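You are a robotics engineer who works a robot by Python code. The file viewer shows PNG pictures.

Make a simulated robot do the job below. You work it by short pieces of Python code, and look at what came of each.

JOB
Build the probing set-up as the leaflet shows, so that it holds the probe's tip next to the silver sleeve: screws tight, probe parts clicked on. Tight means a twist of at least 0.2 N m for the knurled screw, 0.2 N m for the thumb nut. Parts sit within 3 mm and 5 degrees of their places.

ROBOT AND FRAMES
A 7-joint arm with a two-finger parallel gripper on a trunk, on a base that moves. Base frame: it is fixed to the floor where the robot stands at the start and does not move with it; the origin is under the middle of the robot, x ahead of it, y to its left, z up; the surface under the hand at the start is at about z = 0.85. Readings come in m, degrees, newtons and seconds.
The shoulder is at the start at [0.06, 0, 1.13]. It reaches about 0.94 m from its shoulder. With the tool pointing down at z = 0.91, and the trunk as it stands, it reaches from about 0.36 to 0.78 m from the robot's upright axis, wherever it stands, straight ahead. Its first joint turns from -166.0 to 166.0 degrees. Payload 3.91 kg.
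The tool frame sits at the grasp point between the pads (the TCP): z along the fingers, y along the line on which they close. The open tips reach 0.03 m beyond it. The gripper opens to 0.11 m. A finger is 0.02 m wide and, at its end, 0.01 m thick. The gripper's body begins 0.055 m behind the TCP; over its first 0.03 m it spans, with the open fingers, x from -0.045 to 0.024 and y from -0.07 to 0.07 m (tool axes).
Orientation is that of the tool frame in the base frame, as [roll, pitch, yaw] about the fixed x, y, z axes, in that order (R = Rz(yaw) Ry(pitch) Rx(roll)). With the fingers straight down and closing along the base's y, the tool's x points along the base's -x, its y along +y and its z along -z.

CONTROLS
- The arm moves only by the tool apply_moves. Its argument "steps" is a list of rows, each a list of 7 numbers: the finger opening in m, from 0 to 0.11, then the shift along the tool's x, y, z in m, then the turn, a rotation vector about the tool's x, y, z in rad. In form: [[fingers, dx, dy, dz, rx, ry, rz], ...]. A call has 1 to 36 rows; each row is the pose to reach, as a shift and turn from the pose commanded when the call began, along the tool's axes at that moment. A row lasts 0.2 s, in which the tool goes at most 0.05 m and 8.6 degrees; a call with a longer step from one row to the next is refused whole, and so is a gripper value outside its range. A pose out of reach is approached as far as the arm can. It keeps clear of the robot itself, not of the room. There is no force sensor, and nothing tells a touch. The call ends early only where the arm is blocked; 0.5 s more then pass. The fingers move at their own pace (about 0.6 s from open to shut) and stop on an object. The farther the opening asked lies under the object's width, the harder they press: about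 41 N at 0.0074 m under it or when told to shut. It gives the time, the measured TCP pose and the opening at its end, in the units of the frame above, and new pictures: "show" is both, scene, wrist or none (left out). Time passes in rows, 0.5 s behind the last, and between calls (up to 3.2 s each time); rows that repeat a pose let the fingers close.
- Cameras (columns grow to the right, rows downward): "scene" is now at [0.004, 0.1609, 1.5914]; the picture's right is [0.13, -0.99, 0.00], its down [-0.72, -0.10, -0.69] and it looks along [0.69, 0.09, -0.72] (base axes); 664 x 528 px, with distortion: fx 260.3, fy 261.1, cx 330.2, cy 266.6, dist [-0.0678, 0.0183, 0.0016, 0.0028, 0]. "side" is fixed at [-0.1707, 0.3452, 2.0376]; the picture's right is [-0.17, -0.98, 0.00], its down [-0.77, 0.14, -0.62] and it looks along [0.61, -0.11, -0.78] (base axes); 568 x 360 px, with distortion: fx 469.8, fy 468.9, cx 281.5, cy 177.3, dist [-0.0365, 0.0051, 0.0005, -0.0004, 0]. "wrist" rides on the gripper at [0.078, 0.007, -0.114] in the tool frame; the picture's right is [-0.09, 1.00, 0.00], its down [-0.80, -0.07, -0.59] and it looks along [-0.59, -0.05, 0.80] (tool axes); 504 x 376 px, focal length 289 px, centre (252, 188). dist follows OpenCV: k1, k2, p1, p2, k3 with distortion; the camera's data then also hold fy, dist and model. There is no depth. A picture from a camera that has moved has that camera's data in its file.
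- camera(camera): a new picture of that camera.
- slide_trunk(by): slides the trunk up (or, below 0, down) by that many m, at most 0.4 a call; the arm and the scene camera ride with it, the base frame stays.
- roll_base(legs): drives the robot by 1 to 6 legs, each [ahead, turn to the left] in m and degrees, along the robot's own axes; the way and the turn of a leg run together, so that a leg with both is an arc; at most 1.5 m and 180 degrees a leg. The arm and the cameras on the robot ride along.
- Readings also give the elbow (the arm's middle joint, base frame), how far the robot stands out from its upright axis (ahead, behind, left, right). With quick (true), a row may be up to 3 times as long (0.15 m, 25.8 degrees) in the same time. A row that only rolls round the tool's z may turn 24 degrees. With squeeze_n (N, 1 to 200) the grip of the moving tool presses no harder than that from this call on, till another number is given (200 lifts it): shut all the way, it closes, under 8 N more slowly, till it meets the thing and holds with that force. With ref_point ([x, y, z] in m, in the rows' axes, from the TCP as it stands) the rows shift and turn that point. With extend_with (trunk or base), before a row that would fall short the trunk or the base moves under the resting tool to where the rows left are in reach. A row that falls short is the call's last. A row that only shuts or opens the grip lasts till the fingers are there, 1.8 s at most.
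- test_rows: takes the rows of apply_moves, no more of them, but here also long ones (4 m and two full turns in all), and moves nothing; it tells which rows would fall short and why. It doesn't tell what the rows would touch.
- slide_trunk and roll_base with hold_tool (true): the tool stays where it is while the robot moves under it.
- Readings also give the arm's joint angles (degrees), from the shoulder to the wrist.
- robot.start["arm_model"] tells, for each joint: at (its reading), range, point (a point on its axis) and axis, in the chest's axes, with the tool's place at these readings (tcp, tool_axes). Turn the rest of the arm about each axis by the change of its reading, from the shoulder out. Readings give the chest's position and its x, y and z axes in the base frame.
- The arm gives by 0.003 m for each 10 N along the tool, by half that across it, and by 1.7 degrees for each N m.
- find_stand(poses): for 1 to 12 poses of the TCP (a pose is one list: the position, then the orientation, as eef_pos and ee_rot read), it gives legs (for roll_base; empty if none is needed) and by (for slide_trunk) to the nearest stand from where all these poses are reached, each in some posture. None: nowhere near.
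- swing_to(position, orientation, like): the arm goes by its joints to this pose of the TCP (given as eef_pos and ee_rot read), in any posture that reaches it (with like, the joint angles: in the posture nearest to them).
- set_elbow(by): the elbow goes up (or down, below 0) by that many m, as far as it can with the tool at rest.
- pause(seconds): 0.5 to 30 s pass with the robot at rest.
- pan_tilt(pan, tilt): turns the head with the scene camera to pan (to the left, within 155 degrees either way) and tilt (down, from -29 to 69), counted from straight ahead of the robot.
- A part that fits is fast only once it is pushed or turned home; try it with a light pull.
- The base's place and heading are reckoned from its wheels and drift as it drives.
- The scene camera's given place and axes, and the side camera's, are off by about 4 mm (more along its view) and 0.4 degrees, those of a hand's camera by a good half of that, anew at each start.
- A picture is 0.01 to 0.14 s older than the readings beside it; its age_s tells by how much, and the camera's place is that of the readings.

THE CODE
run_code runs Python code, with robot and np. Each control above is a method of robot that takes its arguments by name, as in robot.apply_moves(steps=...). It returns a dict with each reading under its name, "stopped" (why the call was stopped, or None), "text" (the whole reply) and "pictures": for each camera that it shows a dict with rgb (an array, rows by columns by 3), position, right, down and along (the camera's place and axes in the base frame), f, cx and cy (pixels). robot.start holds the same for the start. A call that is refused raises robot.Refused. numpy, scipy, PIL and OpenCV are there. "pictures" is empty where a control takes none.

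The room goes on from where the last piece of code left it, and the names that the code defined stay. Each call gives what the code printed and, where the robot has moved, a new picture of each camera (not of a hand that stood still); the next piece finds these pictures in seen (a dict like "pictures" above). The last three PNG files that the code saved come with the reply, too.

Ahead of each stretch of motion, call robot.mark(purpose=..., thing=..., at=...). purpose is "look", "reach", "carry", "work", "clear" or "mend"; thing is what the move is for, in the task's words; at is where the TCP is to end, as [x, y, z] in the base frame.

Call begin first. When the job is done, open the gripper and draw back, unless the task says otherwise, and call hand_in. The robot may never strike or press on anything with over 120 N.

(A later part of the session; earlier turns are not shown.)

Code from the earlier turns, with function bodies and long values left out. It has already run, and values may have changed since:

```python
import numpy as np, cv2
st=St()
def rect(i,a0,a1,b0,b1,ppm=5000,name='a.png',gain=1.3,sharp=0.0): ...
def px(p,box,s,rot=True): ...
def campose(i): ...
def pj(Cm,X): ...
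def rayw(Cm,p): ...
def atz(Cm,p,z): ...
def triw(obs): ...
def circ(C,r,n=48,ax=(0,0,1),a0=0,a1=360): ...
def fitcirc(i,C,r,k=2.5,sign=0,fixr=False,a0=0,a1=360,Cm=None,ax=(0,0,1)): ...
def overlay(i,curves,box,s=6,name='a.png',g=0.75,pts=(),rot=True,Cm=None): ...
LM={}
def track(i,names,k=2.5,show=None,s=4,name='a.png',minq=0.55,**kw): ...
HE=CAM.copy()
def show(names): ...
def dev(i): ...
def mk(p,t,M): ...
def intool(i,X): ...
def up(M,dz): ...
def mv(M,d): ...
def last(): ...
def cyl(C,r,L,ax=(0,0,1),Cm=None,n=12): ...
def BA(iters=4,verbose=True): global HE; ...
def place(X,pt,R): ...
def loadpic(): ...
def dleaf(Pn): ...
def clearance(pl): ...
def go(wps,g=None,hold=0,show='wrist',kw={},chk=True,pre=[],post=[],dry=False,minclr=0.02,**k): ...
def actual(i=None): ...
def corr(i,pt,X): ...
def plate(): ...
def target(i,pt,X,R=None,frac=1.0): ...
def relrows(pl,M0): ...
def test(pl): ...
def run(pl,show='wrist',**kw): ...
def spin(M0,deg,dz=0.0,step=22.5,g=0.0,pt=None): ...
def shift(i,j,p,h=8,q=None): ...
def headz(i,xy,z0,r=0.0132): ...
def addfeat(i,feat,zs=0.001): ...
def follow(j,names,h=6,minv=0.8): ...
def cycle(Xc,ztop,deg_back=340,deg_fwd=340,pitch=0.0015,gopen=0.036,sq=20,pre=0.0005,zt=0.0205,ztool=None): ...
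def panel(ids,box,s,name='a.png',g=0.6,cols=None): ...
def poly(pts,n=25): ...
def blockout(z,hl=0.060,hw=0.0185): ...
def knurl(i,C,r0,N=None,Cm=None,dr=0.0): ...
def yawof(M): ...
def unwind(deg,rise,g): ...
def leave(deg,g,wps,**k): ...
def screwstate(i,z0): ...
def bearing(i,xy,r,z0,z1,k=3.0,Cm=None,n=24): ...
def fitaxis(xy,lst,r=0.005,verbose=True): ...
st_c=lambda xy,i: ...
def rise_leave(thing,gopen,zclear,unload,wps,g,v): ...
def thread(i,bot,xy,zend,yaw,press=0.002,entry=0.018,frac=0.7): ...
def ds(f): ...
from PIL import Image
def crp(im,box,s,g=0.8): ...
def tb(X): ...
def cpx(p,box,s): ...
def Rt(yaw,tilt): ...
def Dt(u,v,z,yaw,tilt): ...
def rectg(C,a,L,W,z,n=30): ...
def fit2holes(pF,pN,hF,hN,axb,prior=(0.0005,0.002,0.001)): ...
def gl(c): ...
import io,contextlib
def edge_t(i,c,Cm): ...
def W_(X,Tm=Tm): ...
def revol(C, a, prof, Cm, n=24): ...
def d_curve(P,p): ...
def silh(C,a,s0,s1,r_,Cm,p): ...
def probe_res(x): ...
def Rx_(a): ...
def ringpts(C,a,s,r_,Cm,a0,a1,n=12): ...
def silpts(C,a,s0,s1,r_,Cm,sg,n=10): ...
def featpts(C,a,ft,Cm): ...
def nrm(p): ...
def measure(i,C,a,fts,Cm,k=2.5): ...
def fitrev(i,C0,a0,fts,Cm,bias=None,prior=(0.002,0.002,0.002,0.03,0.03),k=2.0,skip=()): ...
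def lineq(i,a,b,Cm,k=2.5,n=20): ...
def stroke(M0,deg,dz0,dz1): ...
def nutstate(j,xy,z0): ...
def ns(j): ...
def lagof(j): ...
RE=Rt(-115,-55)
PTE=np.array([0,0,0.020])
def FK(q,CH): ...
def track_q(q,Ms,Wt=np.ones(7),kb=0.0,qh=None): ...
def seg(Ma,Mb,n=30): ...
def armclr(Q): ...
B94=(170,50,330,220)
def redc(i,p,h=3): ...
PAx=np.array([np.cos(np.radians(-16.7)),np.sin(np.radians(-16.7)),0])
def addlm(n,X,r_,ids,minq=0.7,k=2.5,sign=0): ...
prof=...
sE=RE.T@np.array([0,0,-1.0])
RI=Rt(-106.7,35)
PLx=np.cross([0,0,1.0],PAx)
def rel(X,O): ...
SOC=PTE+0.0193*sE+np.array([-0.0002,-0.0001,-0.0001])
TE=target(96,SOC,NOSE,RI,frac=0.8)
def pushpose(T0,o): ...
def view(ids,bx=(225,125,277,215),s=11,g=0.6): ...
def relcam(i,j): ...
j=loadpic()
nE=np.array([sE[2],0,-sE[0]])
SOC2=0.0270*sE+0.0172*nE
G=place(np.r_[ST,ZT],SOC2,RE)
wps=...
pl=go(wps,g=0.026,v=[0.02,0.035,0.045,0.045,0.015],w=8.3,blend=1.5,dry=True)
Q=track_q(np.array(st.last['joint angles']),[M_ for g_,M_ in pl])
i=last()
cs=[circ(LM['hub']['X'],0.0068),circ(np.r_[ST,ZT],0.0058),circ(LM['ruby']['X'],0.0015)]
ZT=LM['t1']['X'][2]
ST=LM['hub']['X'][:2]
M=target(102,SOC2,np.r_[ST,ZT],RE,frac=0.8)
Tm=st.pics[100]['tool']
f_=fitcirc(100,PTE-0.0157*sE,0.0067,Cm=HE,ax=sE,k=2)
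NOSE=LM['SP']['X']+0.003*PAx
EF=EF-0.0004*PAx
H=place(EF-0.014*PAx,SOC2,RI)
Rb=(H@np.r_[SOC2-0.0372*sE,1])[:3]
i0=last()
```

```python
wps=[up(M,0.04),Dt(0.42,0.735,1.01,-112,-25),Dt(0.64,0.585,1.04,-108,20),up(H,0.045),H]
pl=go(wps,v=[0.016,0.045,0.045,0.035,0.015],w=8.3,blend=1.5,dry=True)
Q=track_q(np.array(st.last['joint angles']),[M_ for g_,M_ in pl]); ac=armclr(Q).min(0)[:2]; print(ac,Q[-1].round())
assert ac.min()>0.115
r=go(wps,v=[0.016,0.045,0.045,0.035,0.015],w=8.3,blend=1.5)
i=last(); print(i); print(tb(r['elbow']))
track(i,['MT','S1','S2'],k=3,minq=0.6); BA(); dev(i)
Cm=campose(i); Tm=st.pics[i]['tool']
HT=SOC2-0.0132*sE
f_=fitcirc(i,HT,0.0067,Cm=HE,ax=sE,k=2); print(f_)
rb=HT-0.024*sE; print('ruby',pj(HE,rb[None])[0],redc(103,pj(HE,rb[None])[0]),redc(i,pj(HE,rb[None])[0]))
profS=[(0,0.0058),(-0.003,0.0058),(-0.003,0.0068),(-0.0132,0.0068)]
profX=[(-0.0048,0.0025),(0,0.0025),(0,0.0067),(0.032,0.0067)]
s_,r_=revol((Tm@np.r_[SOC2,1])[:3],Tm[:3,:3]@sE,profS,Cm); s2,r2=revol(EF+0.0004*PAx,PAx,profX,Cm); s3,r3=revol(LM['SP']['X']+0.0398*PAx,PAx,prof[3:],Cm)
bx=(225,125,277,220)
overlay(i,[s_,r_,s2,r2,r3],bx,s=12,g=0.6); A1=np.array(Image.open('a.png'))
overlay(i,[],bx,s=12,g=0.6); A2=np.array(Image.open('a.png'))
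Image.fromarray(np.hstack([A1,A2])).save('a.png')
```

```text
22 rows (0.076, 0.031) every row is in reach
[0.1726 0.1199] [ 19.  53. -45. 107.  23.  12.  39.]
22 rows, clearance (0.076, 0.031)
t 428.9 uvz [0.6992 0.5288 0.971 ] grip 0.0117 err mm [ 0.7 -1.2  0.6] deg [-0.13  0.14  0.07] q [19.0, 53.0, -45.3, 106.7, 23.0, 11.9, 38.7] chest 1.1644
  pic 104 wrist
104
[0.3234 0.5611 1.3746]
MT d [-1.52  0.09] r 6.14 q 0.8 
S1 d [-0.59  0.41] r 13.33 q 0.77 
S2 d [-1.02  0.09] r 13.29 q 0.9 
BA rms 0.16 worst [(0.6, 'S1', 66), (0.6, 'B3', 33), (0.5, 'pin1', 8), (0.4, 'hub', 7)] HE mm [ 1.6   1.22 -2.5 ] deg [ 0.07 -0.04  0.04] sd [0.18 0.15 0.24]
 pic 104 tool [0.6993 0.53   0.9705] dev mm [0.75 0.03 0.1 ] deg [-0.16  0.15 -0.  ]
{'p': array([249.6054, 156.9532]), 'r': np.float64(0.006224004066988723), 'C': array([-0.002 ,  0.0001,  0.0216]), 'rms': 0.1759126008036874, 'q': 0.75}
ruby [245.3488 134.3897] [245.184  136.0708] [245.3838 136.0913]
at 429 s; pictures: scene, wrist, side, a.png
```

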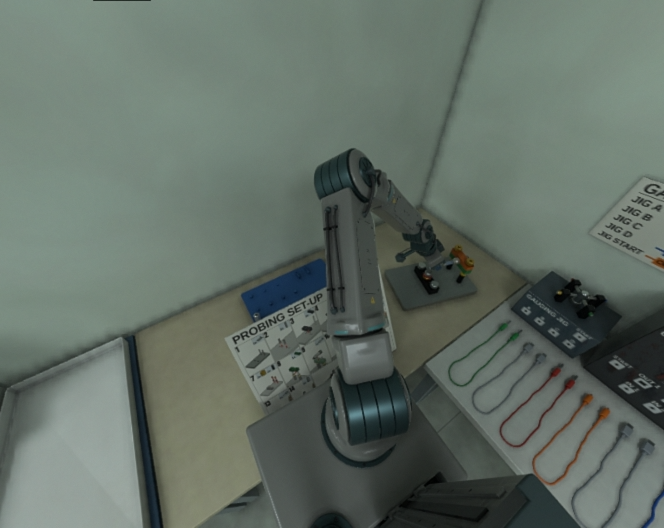

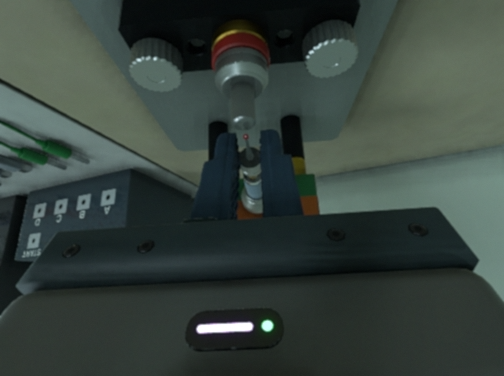

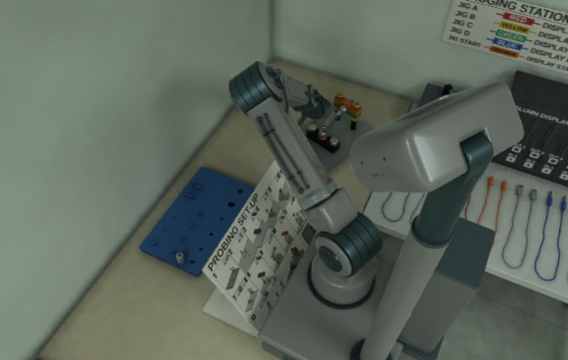

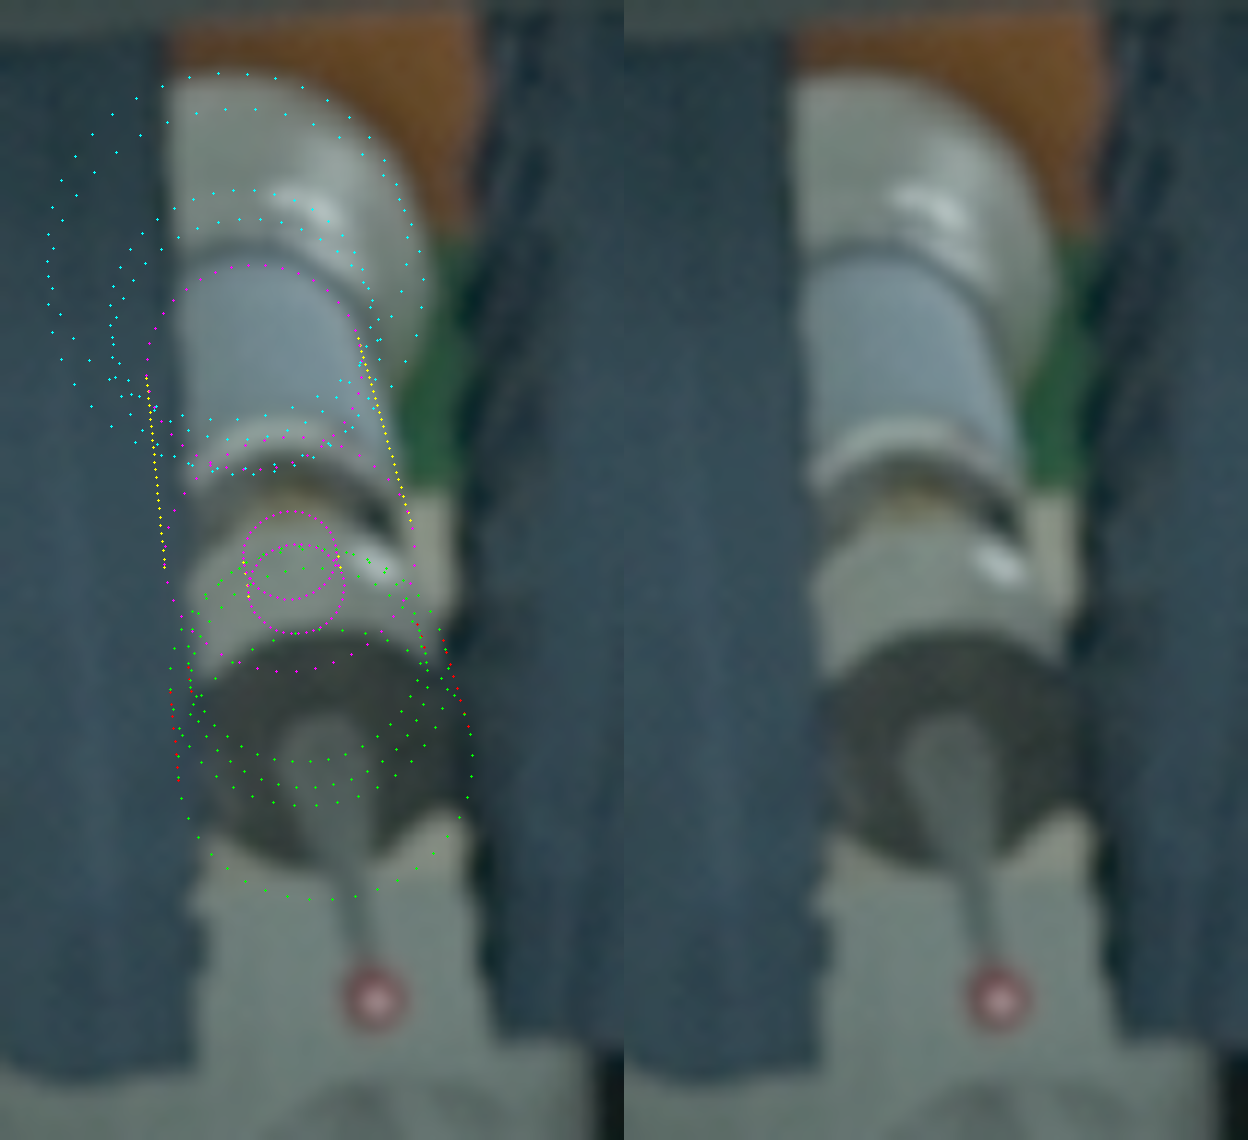

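```python
track(103,['t1'],k=3,minq=0.6)
p94=px((820,850),B94,7)
addlm('pg1',atz(campose(94),p94,0.875),0.0052,(94,103,44,55,7),minq=0.6,k=2.5)
BA(); dev(103); show(['pg1'])
ZT=LM['t1']['X'][2]
S0=intool(103,np.r_[LM['hub']['X'][:2],ZT]); print('socket in tool by pic 103',S0,'s',S0@sE,'n',S0@nE)
def onS(p,s_): o,d=rayw(HE,p); t=(s_-o@sE)/(d@sE); X=o+t*d; return X
hs=S0@sE-(LM['hub']['X'][2]-ZT)
ff=fitcirc(104,onS(px((325,749),bx,12),hs-0.0005),0.0057,Cm=HE,ax=sE,k=1.5); print(ff)
Xh=onS(ff['p'],hs-0.0005); Xr=onS(redc(104,np.array([245.3,136])),S0@sE-(LM['ruby']['X'][2]-ZT))
print('hub n,y',Xh@nE,Xh[1],'ruby n,y',Xr@nE,Xr[1])
# extension face
Cm=campose(104); Tm=st.pics[104]['tool']
fe=fitcirc(104,EF,0.0057,ax=PAx,k=1.5,a0=0,a1=360); print(fe)
for nm,C_,r_ in (('ext face',EF,0.0057),('ext blue/silver',EF+0.0045*PAx,0.0067),('nose',NOSE,0.0070),('collar',NOSE+0.0224*PAx,0.0125)):
    m=measure(104,C_,PAx,[('r',0,r_,-30,30)],Cm,k=1.8)[0]; print(nm,np.round(m[1],1))
m=measure(104,EF,PAx,[('s',0.003,0.028,0.0067,1),('s',0.003,0.028,0.0067,-1)],Cm,k=1.8); print([np.round(o[1],1) for o in m])
print('socket rel EF',rel((Tm@np.r_[(S0@sE)*sE+(Xh@nE)*nE+np.array([0,Xh[1],0]),1])[:3],EF),rel(EF,NOSE))
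```

```text
t1 d [1.71 0.37] r 5.47 q 0.57 REJ
pg1 94 (array([0.1126, 0.8057, 0.8752]), np.float64(0.005), 0.77)
pg1 103 (array([0.1134, 0.8062, 0.875 ]), np.float64(0.0046), 0.73)
pg1 44 (array([0.1126, 0.8054, 0.8746]), np.float64(0.005), 0.83)
pg1 55 (array([0.1125, 0.8056, 0.8748]), np.float64(0.0053), 0.98)
pg1 7 (array([0.1123, 0.8057, 0.8748]), np.float64(0.0053), 1.0)
BA rms 0.16 worst [(0.6, 'S1', 66), (0.6, 'B3', 33), (0.5, 'hub', 7), (0.5, 'pin1', 8)] HE mm [ 1.62  1.18 -2.42] deg [ 0.06 -0.06  0.05] sd [0.18 0.15 0.23]
 pic 103 tool [0.1536 0.8185 0.8924] dev mm [-0.66 -0.2   0.63] deg [0.16 0.08 0.09]
  pg1 [0.1124 0.8058 0.8745] sd [0.2 0.2 0.4] r 5.2 [94, 103, 44, 55, 7]
socket in tool by pic 103 [-0.013   0.0003  0.0295] s 0.02756928814417682 n 0.016713684274290503
{'p': array([249.6051, 156.9532]), 'r': np.float64(0.006203390382818914), 'C': array([-0.0018,  0.0001,  0.0212]), 'rms': 0.175878457561511, 'q': 0.75}
hub n,y 0.016329157487458723 9.621582277846187e-05 ruby n,y 0.01623638331551571 -2.8991042050750815e-05
{'p': array([252.4689, 174.2311]), 'r': np.float64(0.005335242373740123), 'C': array([0.7381, 0.5182, 0.954 ]), 'rms': 0.4403160860977141, 'q': 0.6166666666666667}
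ext face [0.6 0.7 0.6 0.8 0.7 0.7 0.8 0.7 0.6 0.5 0.3 0.3]
ext blue/silver [-0.3 -0.3 -0.3 -0.2  0.   0.   0.   0.   0.   0.   0.   0. ]
nose [-1.2 -1.6 -1.9 -1.8  0.8 -1.8 -1.9 -2.  -2.  -1.9  0.6  0.7]
collar [ 0.   0.   0.   0.  -0.4 -0.4 -0.5 -0.4 -0.3 -0.4 -0.4 -0.2]
[array([ 1.2, -0.6, -0.3, -0.5, -0.6, -0.6, -0.6, -0.4, -0.2, -0. ]), array([0., 0., 0., 0., 0., 0., 0., 0., 0., 0.])]
socket rel EF [-12.75   0.31   0.93] [-36.47  -0.25  -0.02]
at 429 s; pictures: none, as the robot has not moved
```

```python
SOC3=0.0276*sE+0.0164*nE+np.array([0,0.0001,0])
EFt=EF-0.0002*PLx+np.array([0,0,-0.0001])
TS=target(104,SOC3,EFt,RI,frac=0.7)
mk('work','stylus',TS)
r=go([mv(TS,-0.008*PAx),mv(TS,-0.0015*PAx)],v=[0.004,0.003])
def chk():
    j=loadpic(); 
    with contextlib.redirect_stdout(io.StringIO()): track(j,['MT','S1','S2'],k=4,minq=0.6)
    BA(verbose=False); dev(j)
    Tm=st.pics[j]['tool']; e=rel((Tm@np.r_[SOC3,1])[:3],EFt); print('socket rel ext face',e,'ruby',redc(j,np.array([245.3,136])))
    return j,e
j1,e=chk(); ids=[104,j1]
if e[0]>-3.6:
    r=go([mv(TS,0.0062*PAx+np.array([0,0,-0.0002]))],v=[0.002])
    j2,e=chk(); ids.append(j2)
view(ids,bx=(225,125,277,220),s=10)
```

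```text
5 rows, clearance (0.083, 0.272)
t 430.2 uvz [0.711  0.527  0.9706] grip 0.0117 err mm [1.7 0.7 1.1] deg [0.13 0.04 0.06] q [21.0, 53.1, -44.3, 105.7, 23.0, 11.4, 38.0] chest 1.1644
  pic 105 wrist
 pic 105 tool [0.7098 0.5263 0.9695] dev mm [ 0.43 -0.    0.  ] deg [0.16 0.05 0.04]
socket rel ext face [-1.58  0.05 -0.07] ruby [245.5538 136.8588]
6 rows, clearance (0.091, 0.276)
t 431.6 uvz [0.714  0.5248 0.9688] grip 0.0117 err mm [-2.7  0.8 -0.5] deg [ 0.08  0.16 -0.1 ] q [21.8, 53.3, -44.0, 104.9, 22.9, 11.9, 37.7] chest 1.1639
  pic 106 wrist
 pic 106 tool [0.7131 0.5257 0.9693] dev mm [-3.58  1.67 -0.02] deg [ 0.12  0.28 -0.1 ]
socket rel ext face [ 1.74  0.39 -0.4 ] ruby [245.5471 136.8973]
at 432 s; pictures: scene, wrist, side, a.png
```

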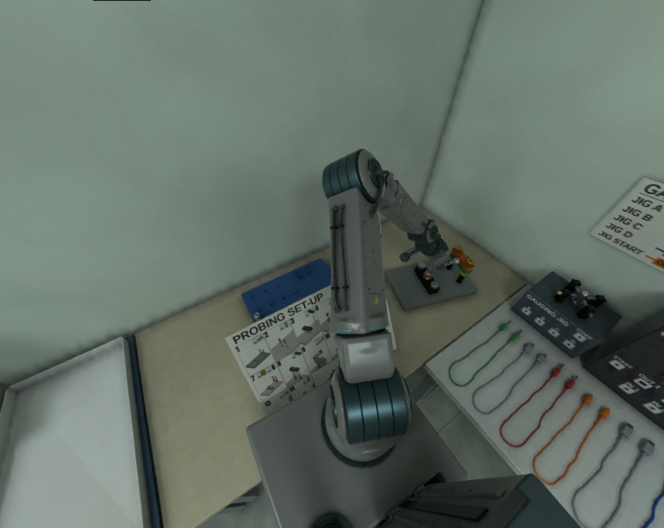

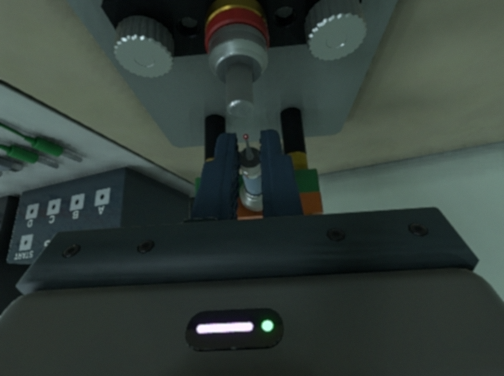

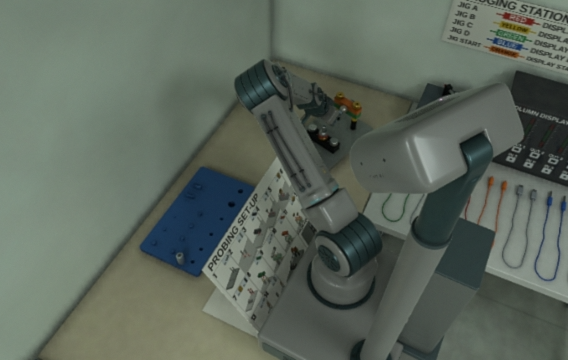

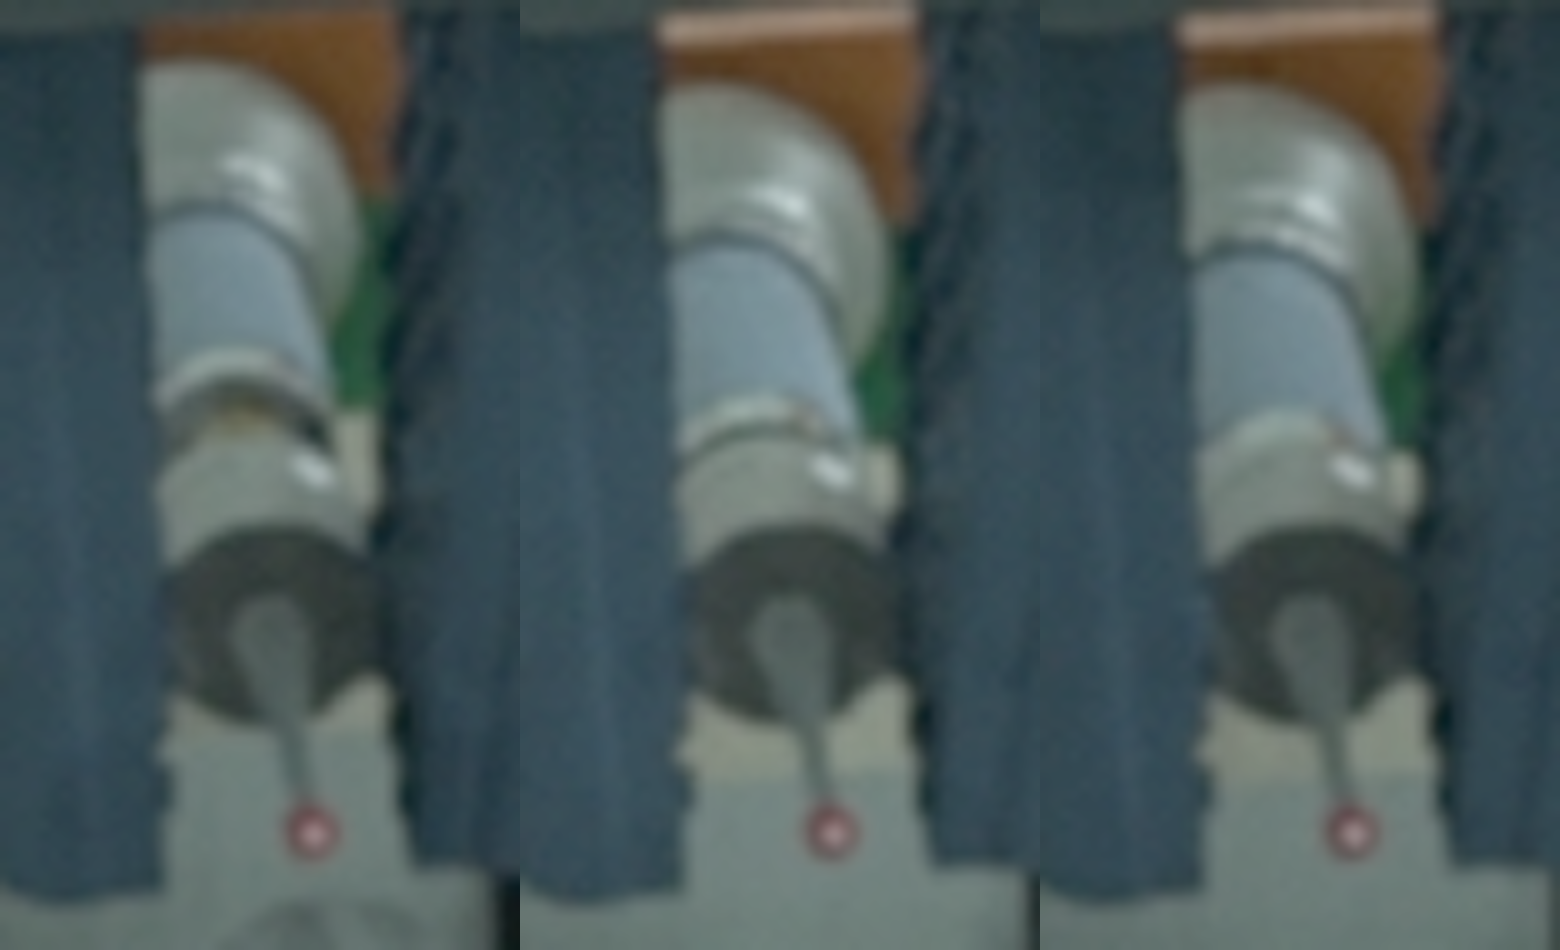

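```python
r=go([mv(TS,0.0088*PAx+np.array([0,0,-0.0003]))],v=[0.002])
j3,e=chk()
def relcam2(i,j):
    out=[]
    for p in [(240,108),(145,60),(335,42),(252,196),(251,178),(249,157)]:
        q,sc_=shift(i,j,np.array(p,float),h=6); out.append(np.round(q-np.array(p),2).tolist())
    return out
print(relcam2(j2,j3))
view([j1,j2,j3],bx=(225,125,277,220),s=10)
```

```text
3 rows, clearance (0.098, 0.278)
t 432.3 uvz [0.7141 0.5247 0.9689] grip 0.0117 err mm [-5.1  1.4 -0.3] deg [0.16 0.44 0.1 ] q [22.1, 53.2, -43.8, 104.8, 22.8, 12.0, 37.5] chest 1.1639
  pic 107 wrist
 pic 107 tool [0.7134 0.5255 0.9692] dev mm [-5.77  2.22  0.05] deg [0.18 0.43 0.06]
socket rel ext face [ 2.04  0.36 -0.51] ruby [245.7963 136.9892]
[[0.0, -0.12], [0.75, -0.5], [0.62, -0.5], [0.0, 0.0], [0.0, 0.0], [0.0, 0.0]]
at 432 s; pictures: scene, wrist, side, a.png
```

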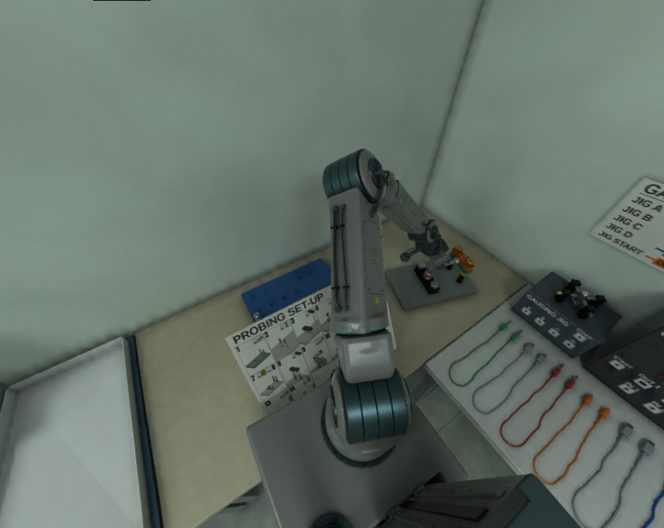

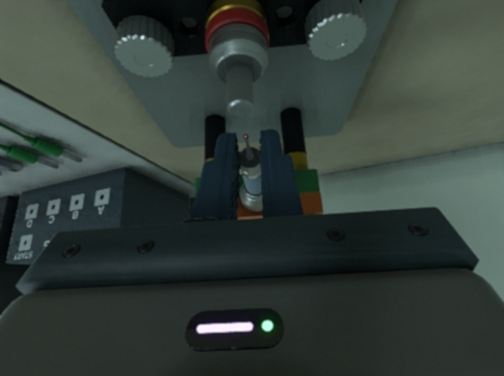

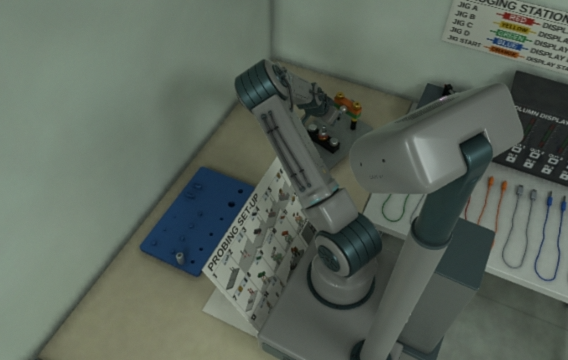

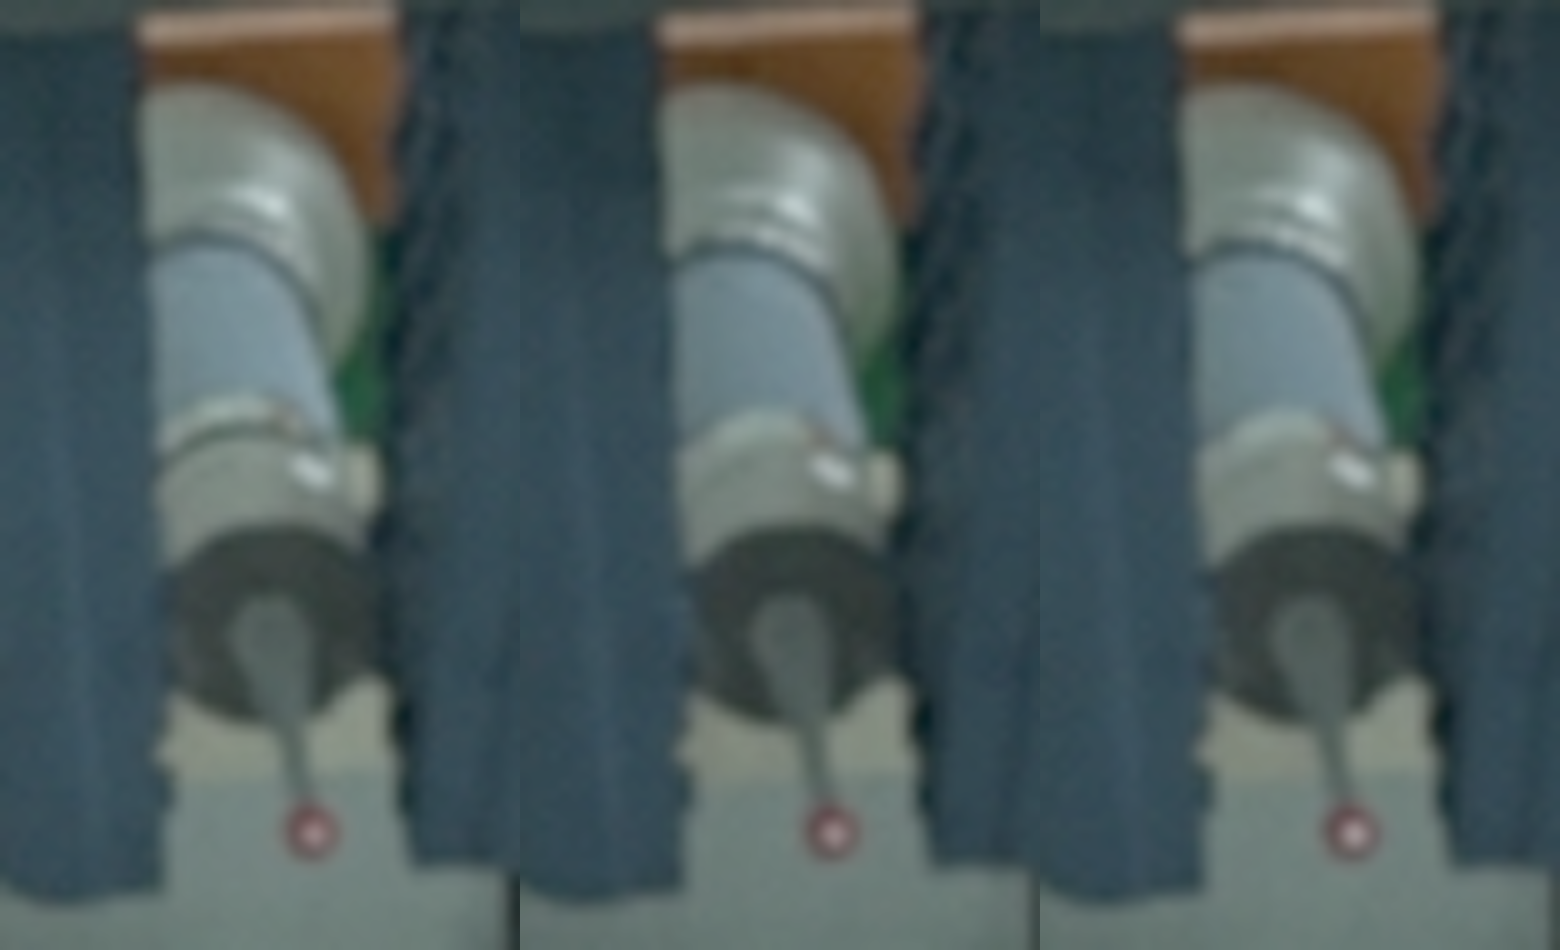

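```python
r=go([mv(TS,-0.0014*PAx+np.array([0,0,-0.0001]))],v=[0.004])
j4,e=chk()
print(relcam2(j3,j4))
view([j1,j3,j4],bx=(225,125,277,220),s=10)
```

```text
5 rows, clearance (0.091, 0.275)
t 433.7 uvz [0.7119 0.5251 0.9695] grip 0.0117 err mm [ 2.5 -1.2  0.1] deg [0.2  0.01 0.12] q [21.1, 53.0, -44.2, 105.6, 22.9, 11.2, 37.8] chest 1.1641
  pic 108 wrist
 pic 108 tool [0.7119 0.5252 0.9698] dev mm [ 2.5  -1.03  0.43] deg [ 0.12 -0.08  0.09]
socket rel ext face [ 0.84 -0.33  0.3 ] ruby [245.7421 137.0191]
[[2.0, 0.88], [0.75, 0.88], [1.38, 0.25], [0.62, 0.0], [0.38, -0.12], [0.0, 0.0]]
at 434 s; pictures: scene, wrist, side, a.png
```

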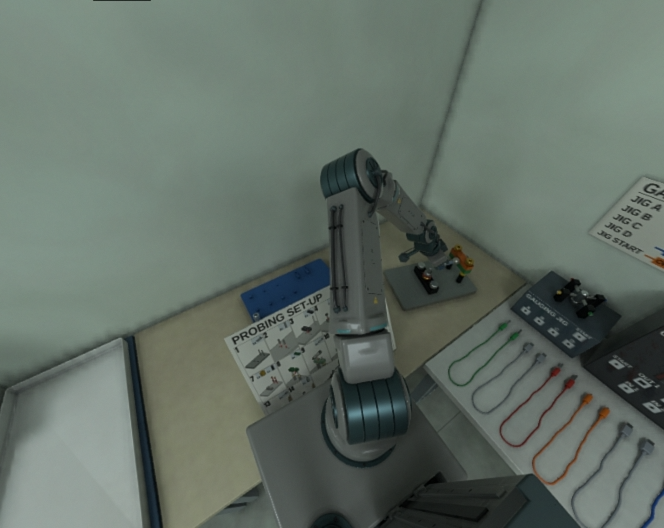

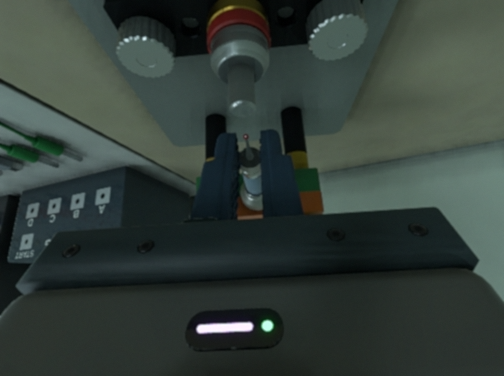

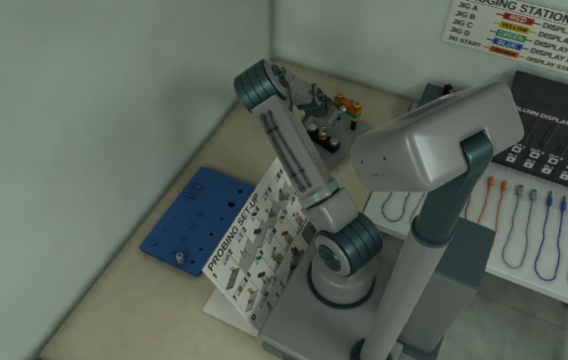

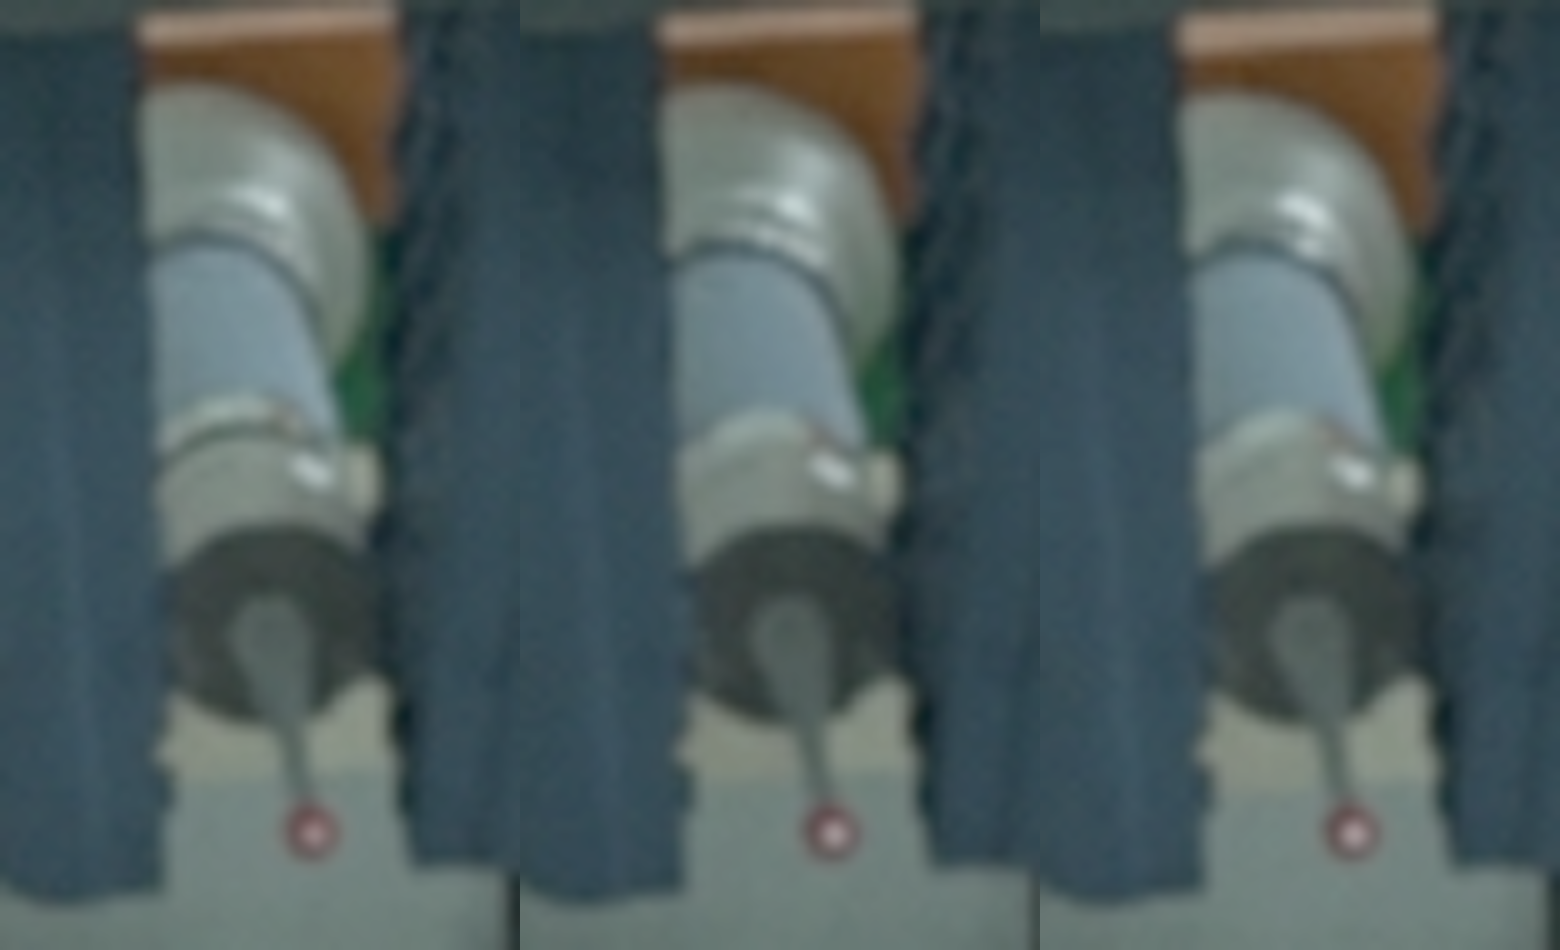

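```python
SL=np.array([0.099,0.705,0.885]); ims=[]; L_=[]
for i in range(6,len(st.pics)):
    p=pj(campose(i),SL[None])[0]
    if 5<p[0]<500 and 5<p[1]<215 and intool(i,SL)[2]>-0.05: L_.append(i); print(i,np.round(p),np.round(campose(i)[:3,3],3))
BXS={}
for i in [k for k in L_ if k not in (6,95,103)][:8]:
    p=pj(campose(i),SL[None])[0]; x0=int(np.clip(p[0]-45,0,414)); y0=int(np.clip(p[1]-45,0,286)); BXS[i]=(x0,y0,x0+90,y0+90)
    overlay(i,[],BXS[i],s=5,g=0.6); ims.append(np.array(Image.open('a.png')))
while len(ims)%3: ims.append(ims[0]*0)
Image.fromarray(np.vstack([np.hstack(ims[k:k+3]) for k in range(0,len(ims),3)])).save('a.png'); print(BXS)
rect(4,-0.135,-0.065,-0.135,-0.055,ppm=13000,name='b.png',sharp=0.8)
rect(3,-0.03,0.04,-0.12,-0.07,ppm=16000,name='c.png',sharp=0.8)
```

```text
6 [322.  59.] [0.187 0.595 1.325]
7 [305.  91.] [0.14  0.615 1.147]
8 [276. 158.] [0.107 0.595 1.068]
9 [280. 196.] [0.107 0.597 1.021]
15 [356. 189.] [0.151 0.598 1.021]
22 [437. 166.] [0.205 0.599 1.036]
51 [366.  62.] [0.154 0.663 1.043]
55 [271.  72.] [0.105 0.663 1.044]
86 [475.  52.] [0.177 0.648 1.015]
94 [ 45. 145.] [0.229 0.786 1.029]
95 [ 43. 146.] [0.228 0.786 1.028]
102 [ 21. 197.] [0.203 0.806 1.027]
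103 [ 15. 195.] [0.203 0.804 1.024]
{7: (259, 46, 349, 136), 8: (230, 112, 320, 202), 9: (234, 150, 324, 240), 15: (311, 144, 401, 234), 22: (392, 121, 482, 211), 51: (321, 16, 411, 106), 55: (226, 26, 316, 116), 86: (414, 6, 504, 96)}
at 434 s; pictures: a.png, b.png, c.png
```

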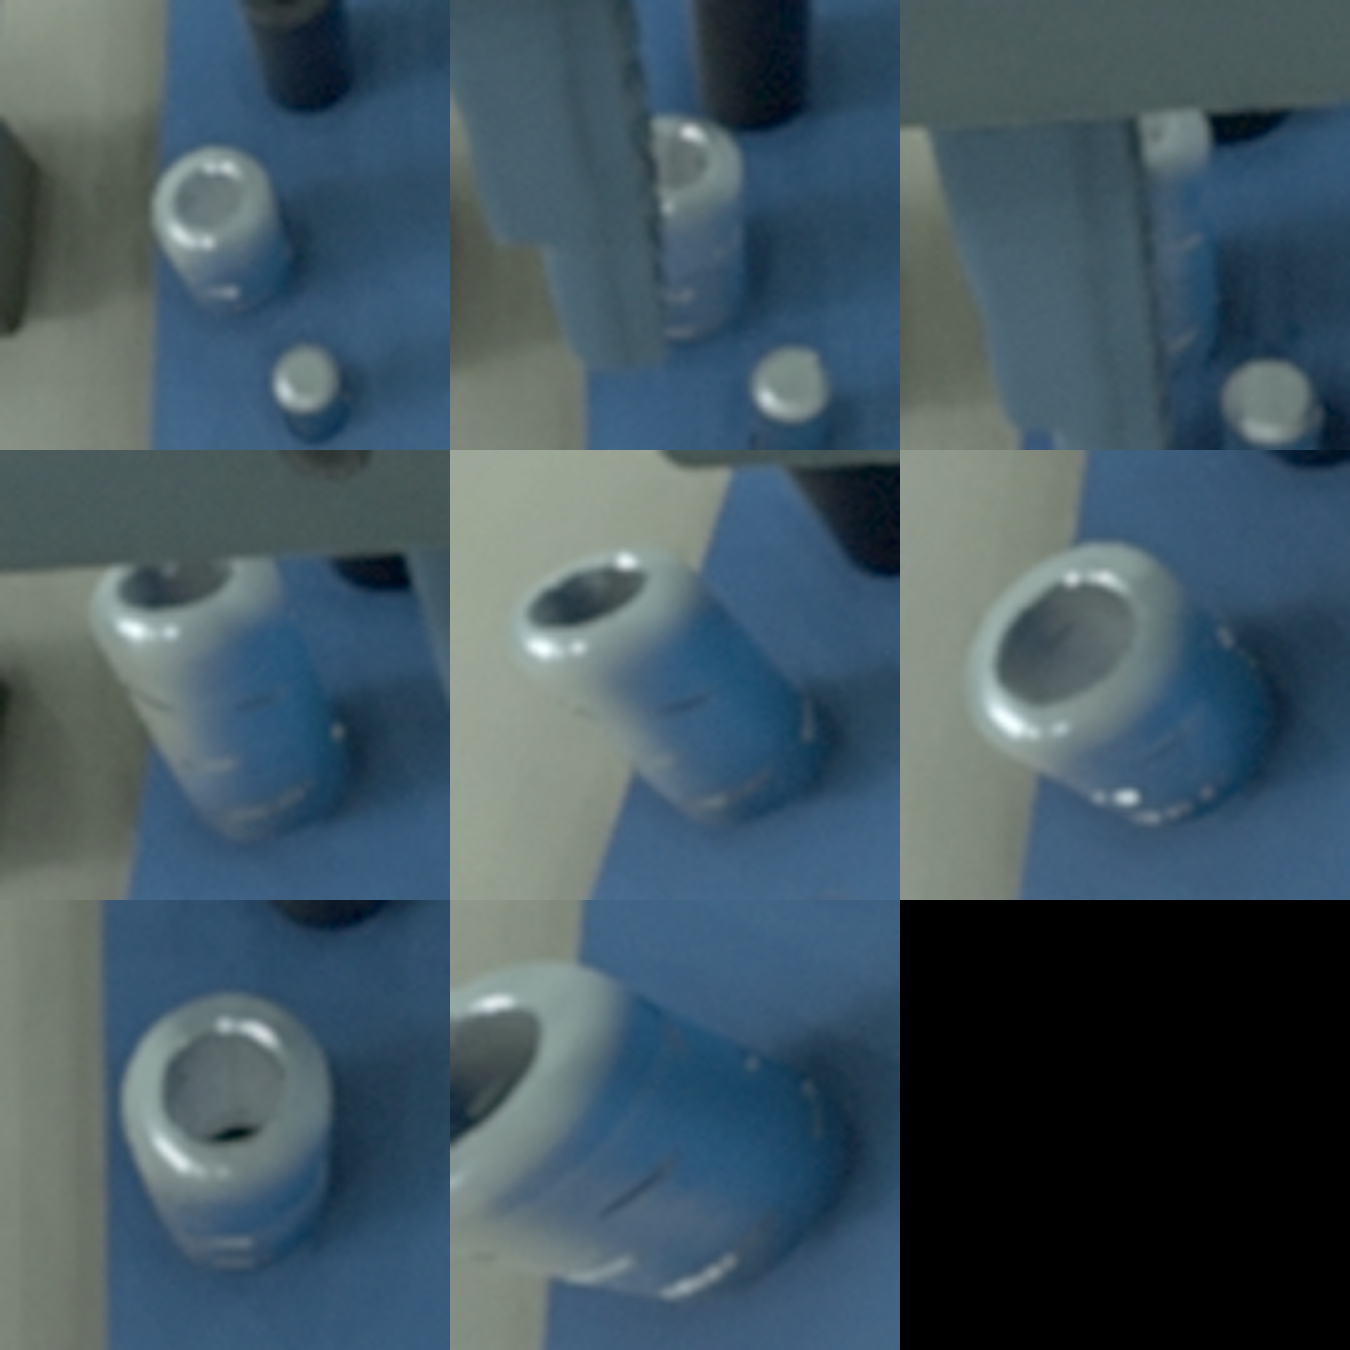

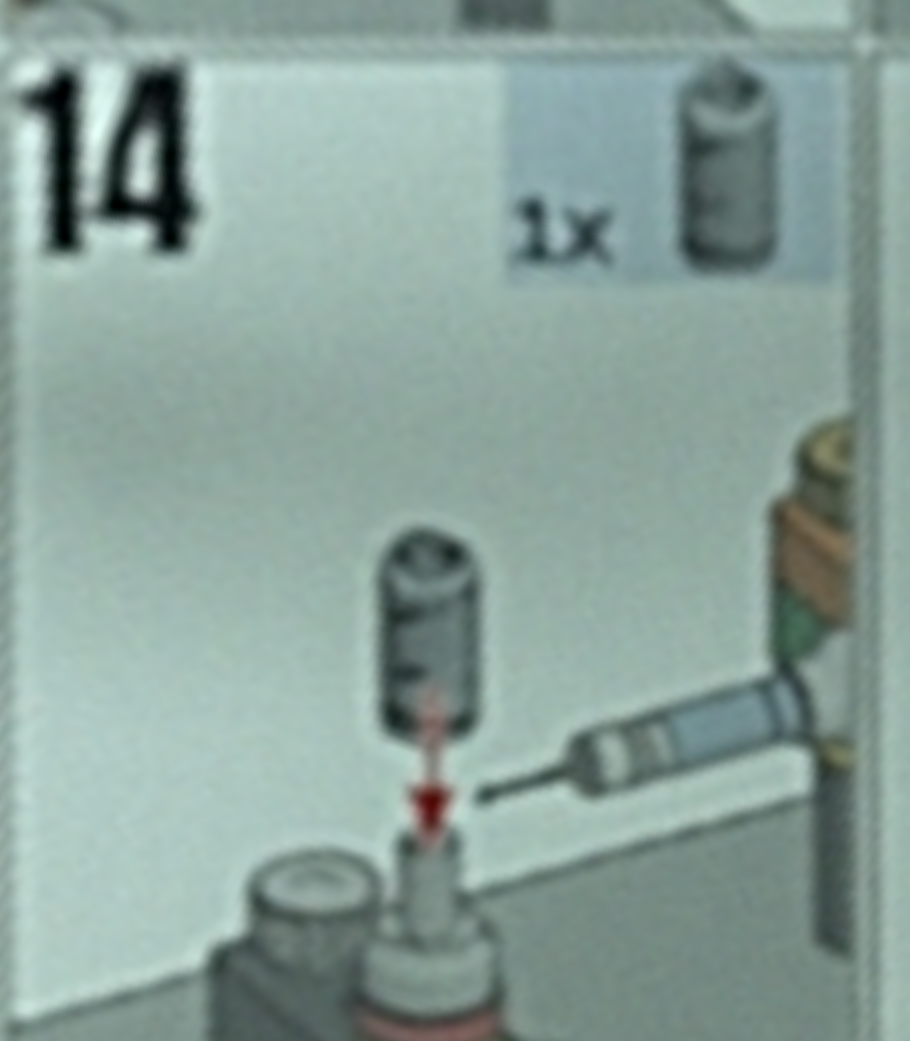

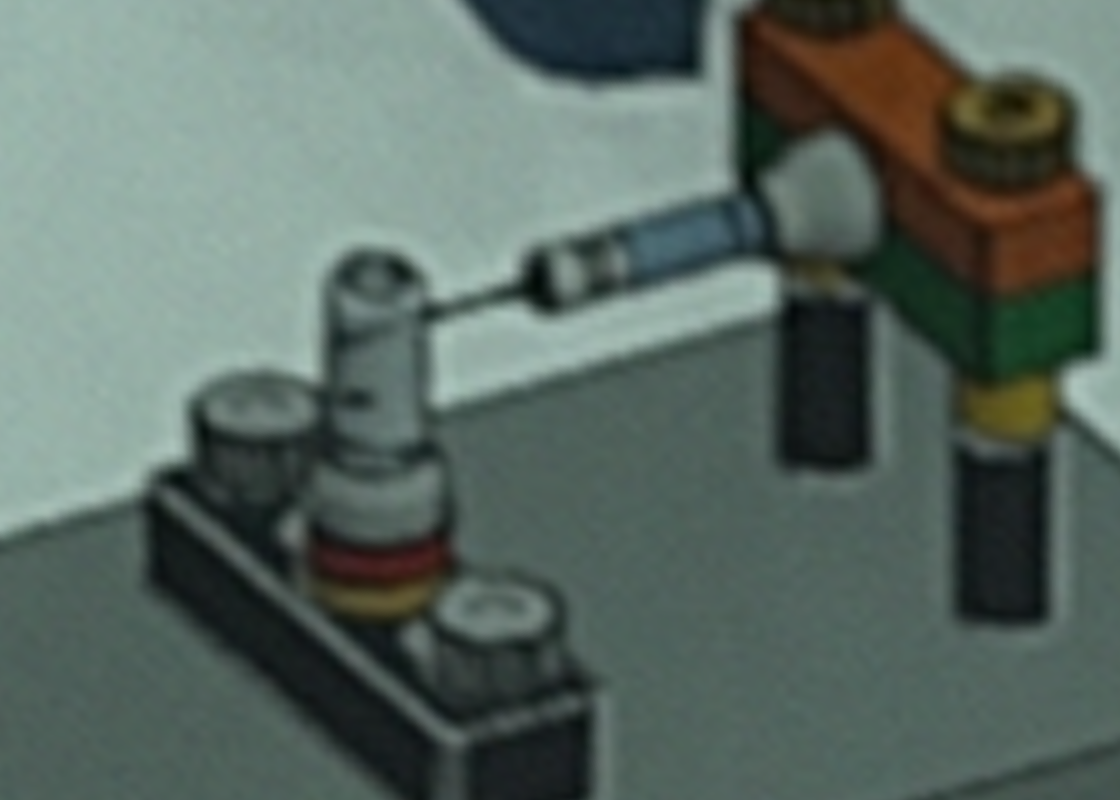

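```python
obs=[(7,px((210,197),BXS[7],5)),(22,px((586-450,594-450),BXS[22],5)),(51,px((1064-900,644-450),BXS[51],5)),(55,px((223,1085-900),BXS[55],5)),(94,px((757,703),(0,100,110,220),8))]
X,e=triw(obs); print(X,e)
LM.pop('sleeve',None)
addlm('slv',X,0.0062,(7,22,51,55,94),minq=0.6,k=2.0,sign=1)
BA(); show(['slv'])
SLV=LM['slv']['X']; ZT=LM['t1']['X'][2]
ims=[]
for i in (22,51,55):
    s_,r_=revol(np.r_[SLV[:2],ZT],[0,0,1],[(0,0.0095),(0.003,0.01),(SLV[2]-ZT-0.004,0.01)],campose(i))
    overlay(i,[s_,r_,circ(SLV,0.0062)],BXS[i],s=6,g=0.6); ims.append(np.array(Image.open('a.png')))
Image.fromarray(np.hstack(ims)).save('a.png')
Tm=st.pics[108]['tool']; Xr=onS(redc(108,np.array([245.5,137])),0.0276-0.0372); RB=(Tm@np.r_[Xr,1])[:3]; print('ruby rel mandrel top',rel(RB,LM['MT']['X']))
print(LM['MT']['X'],(LM['S1']['X']+LM['S2']['X'])/2,LM['B3']['X'])
```

```text
[0.1002 0.7028 0.9041] [array([ 0.4, -0.1]), array([-0.3, -0.2]), array([-0.2,  0.8]), array([-0.2, -0. ]), array([-0.4,  0.2])]
slv 7 (array([0.0997, 0.7023, 0.9037]), np.float64(0.0054), 0.85)
slv 22 (array([0.0998, 0.702 , 0.9036]), np.float64(0.0053), 0.52)
slv 51 (array([0.1001, 0.702 , 0.9035]), np.float64(0.0062), 0.72)
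slv 55 (array([0.0996, 0.7027, 0.9041]), np.float64(0.0054), 0.57)
slv 94 (array([0.1019, 0.7011, 0.9034]), np.float64(0.0084), 0.4)
BA rms 0.16 worst [(0.7, 'S1', 66), (0.6, 'B3', 33), (0.5, 'hub', 7), (0.4, 'pin1', 8)] HE mm [ 1.69  1.19 -2.51] deg [ 0.06 -0.07  0.06] sd [0.17 0.15 0.23]
  slv [0.0996 0.7024 0.9023] sd [0.4 0.4 1.2] r 6.2 [7, 51]
ruby rel mandrel top [13.09  0.02  6.98]
[0.6903 0.5318 0.9467] [0.6909 0.532  0.913 ] [0.6906 0.5316 0.8965]
at 434 s; pictures: a.png
```

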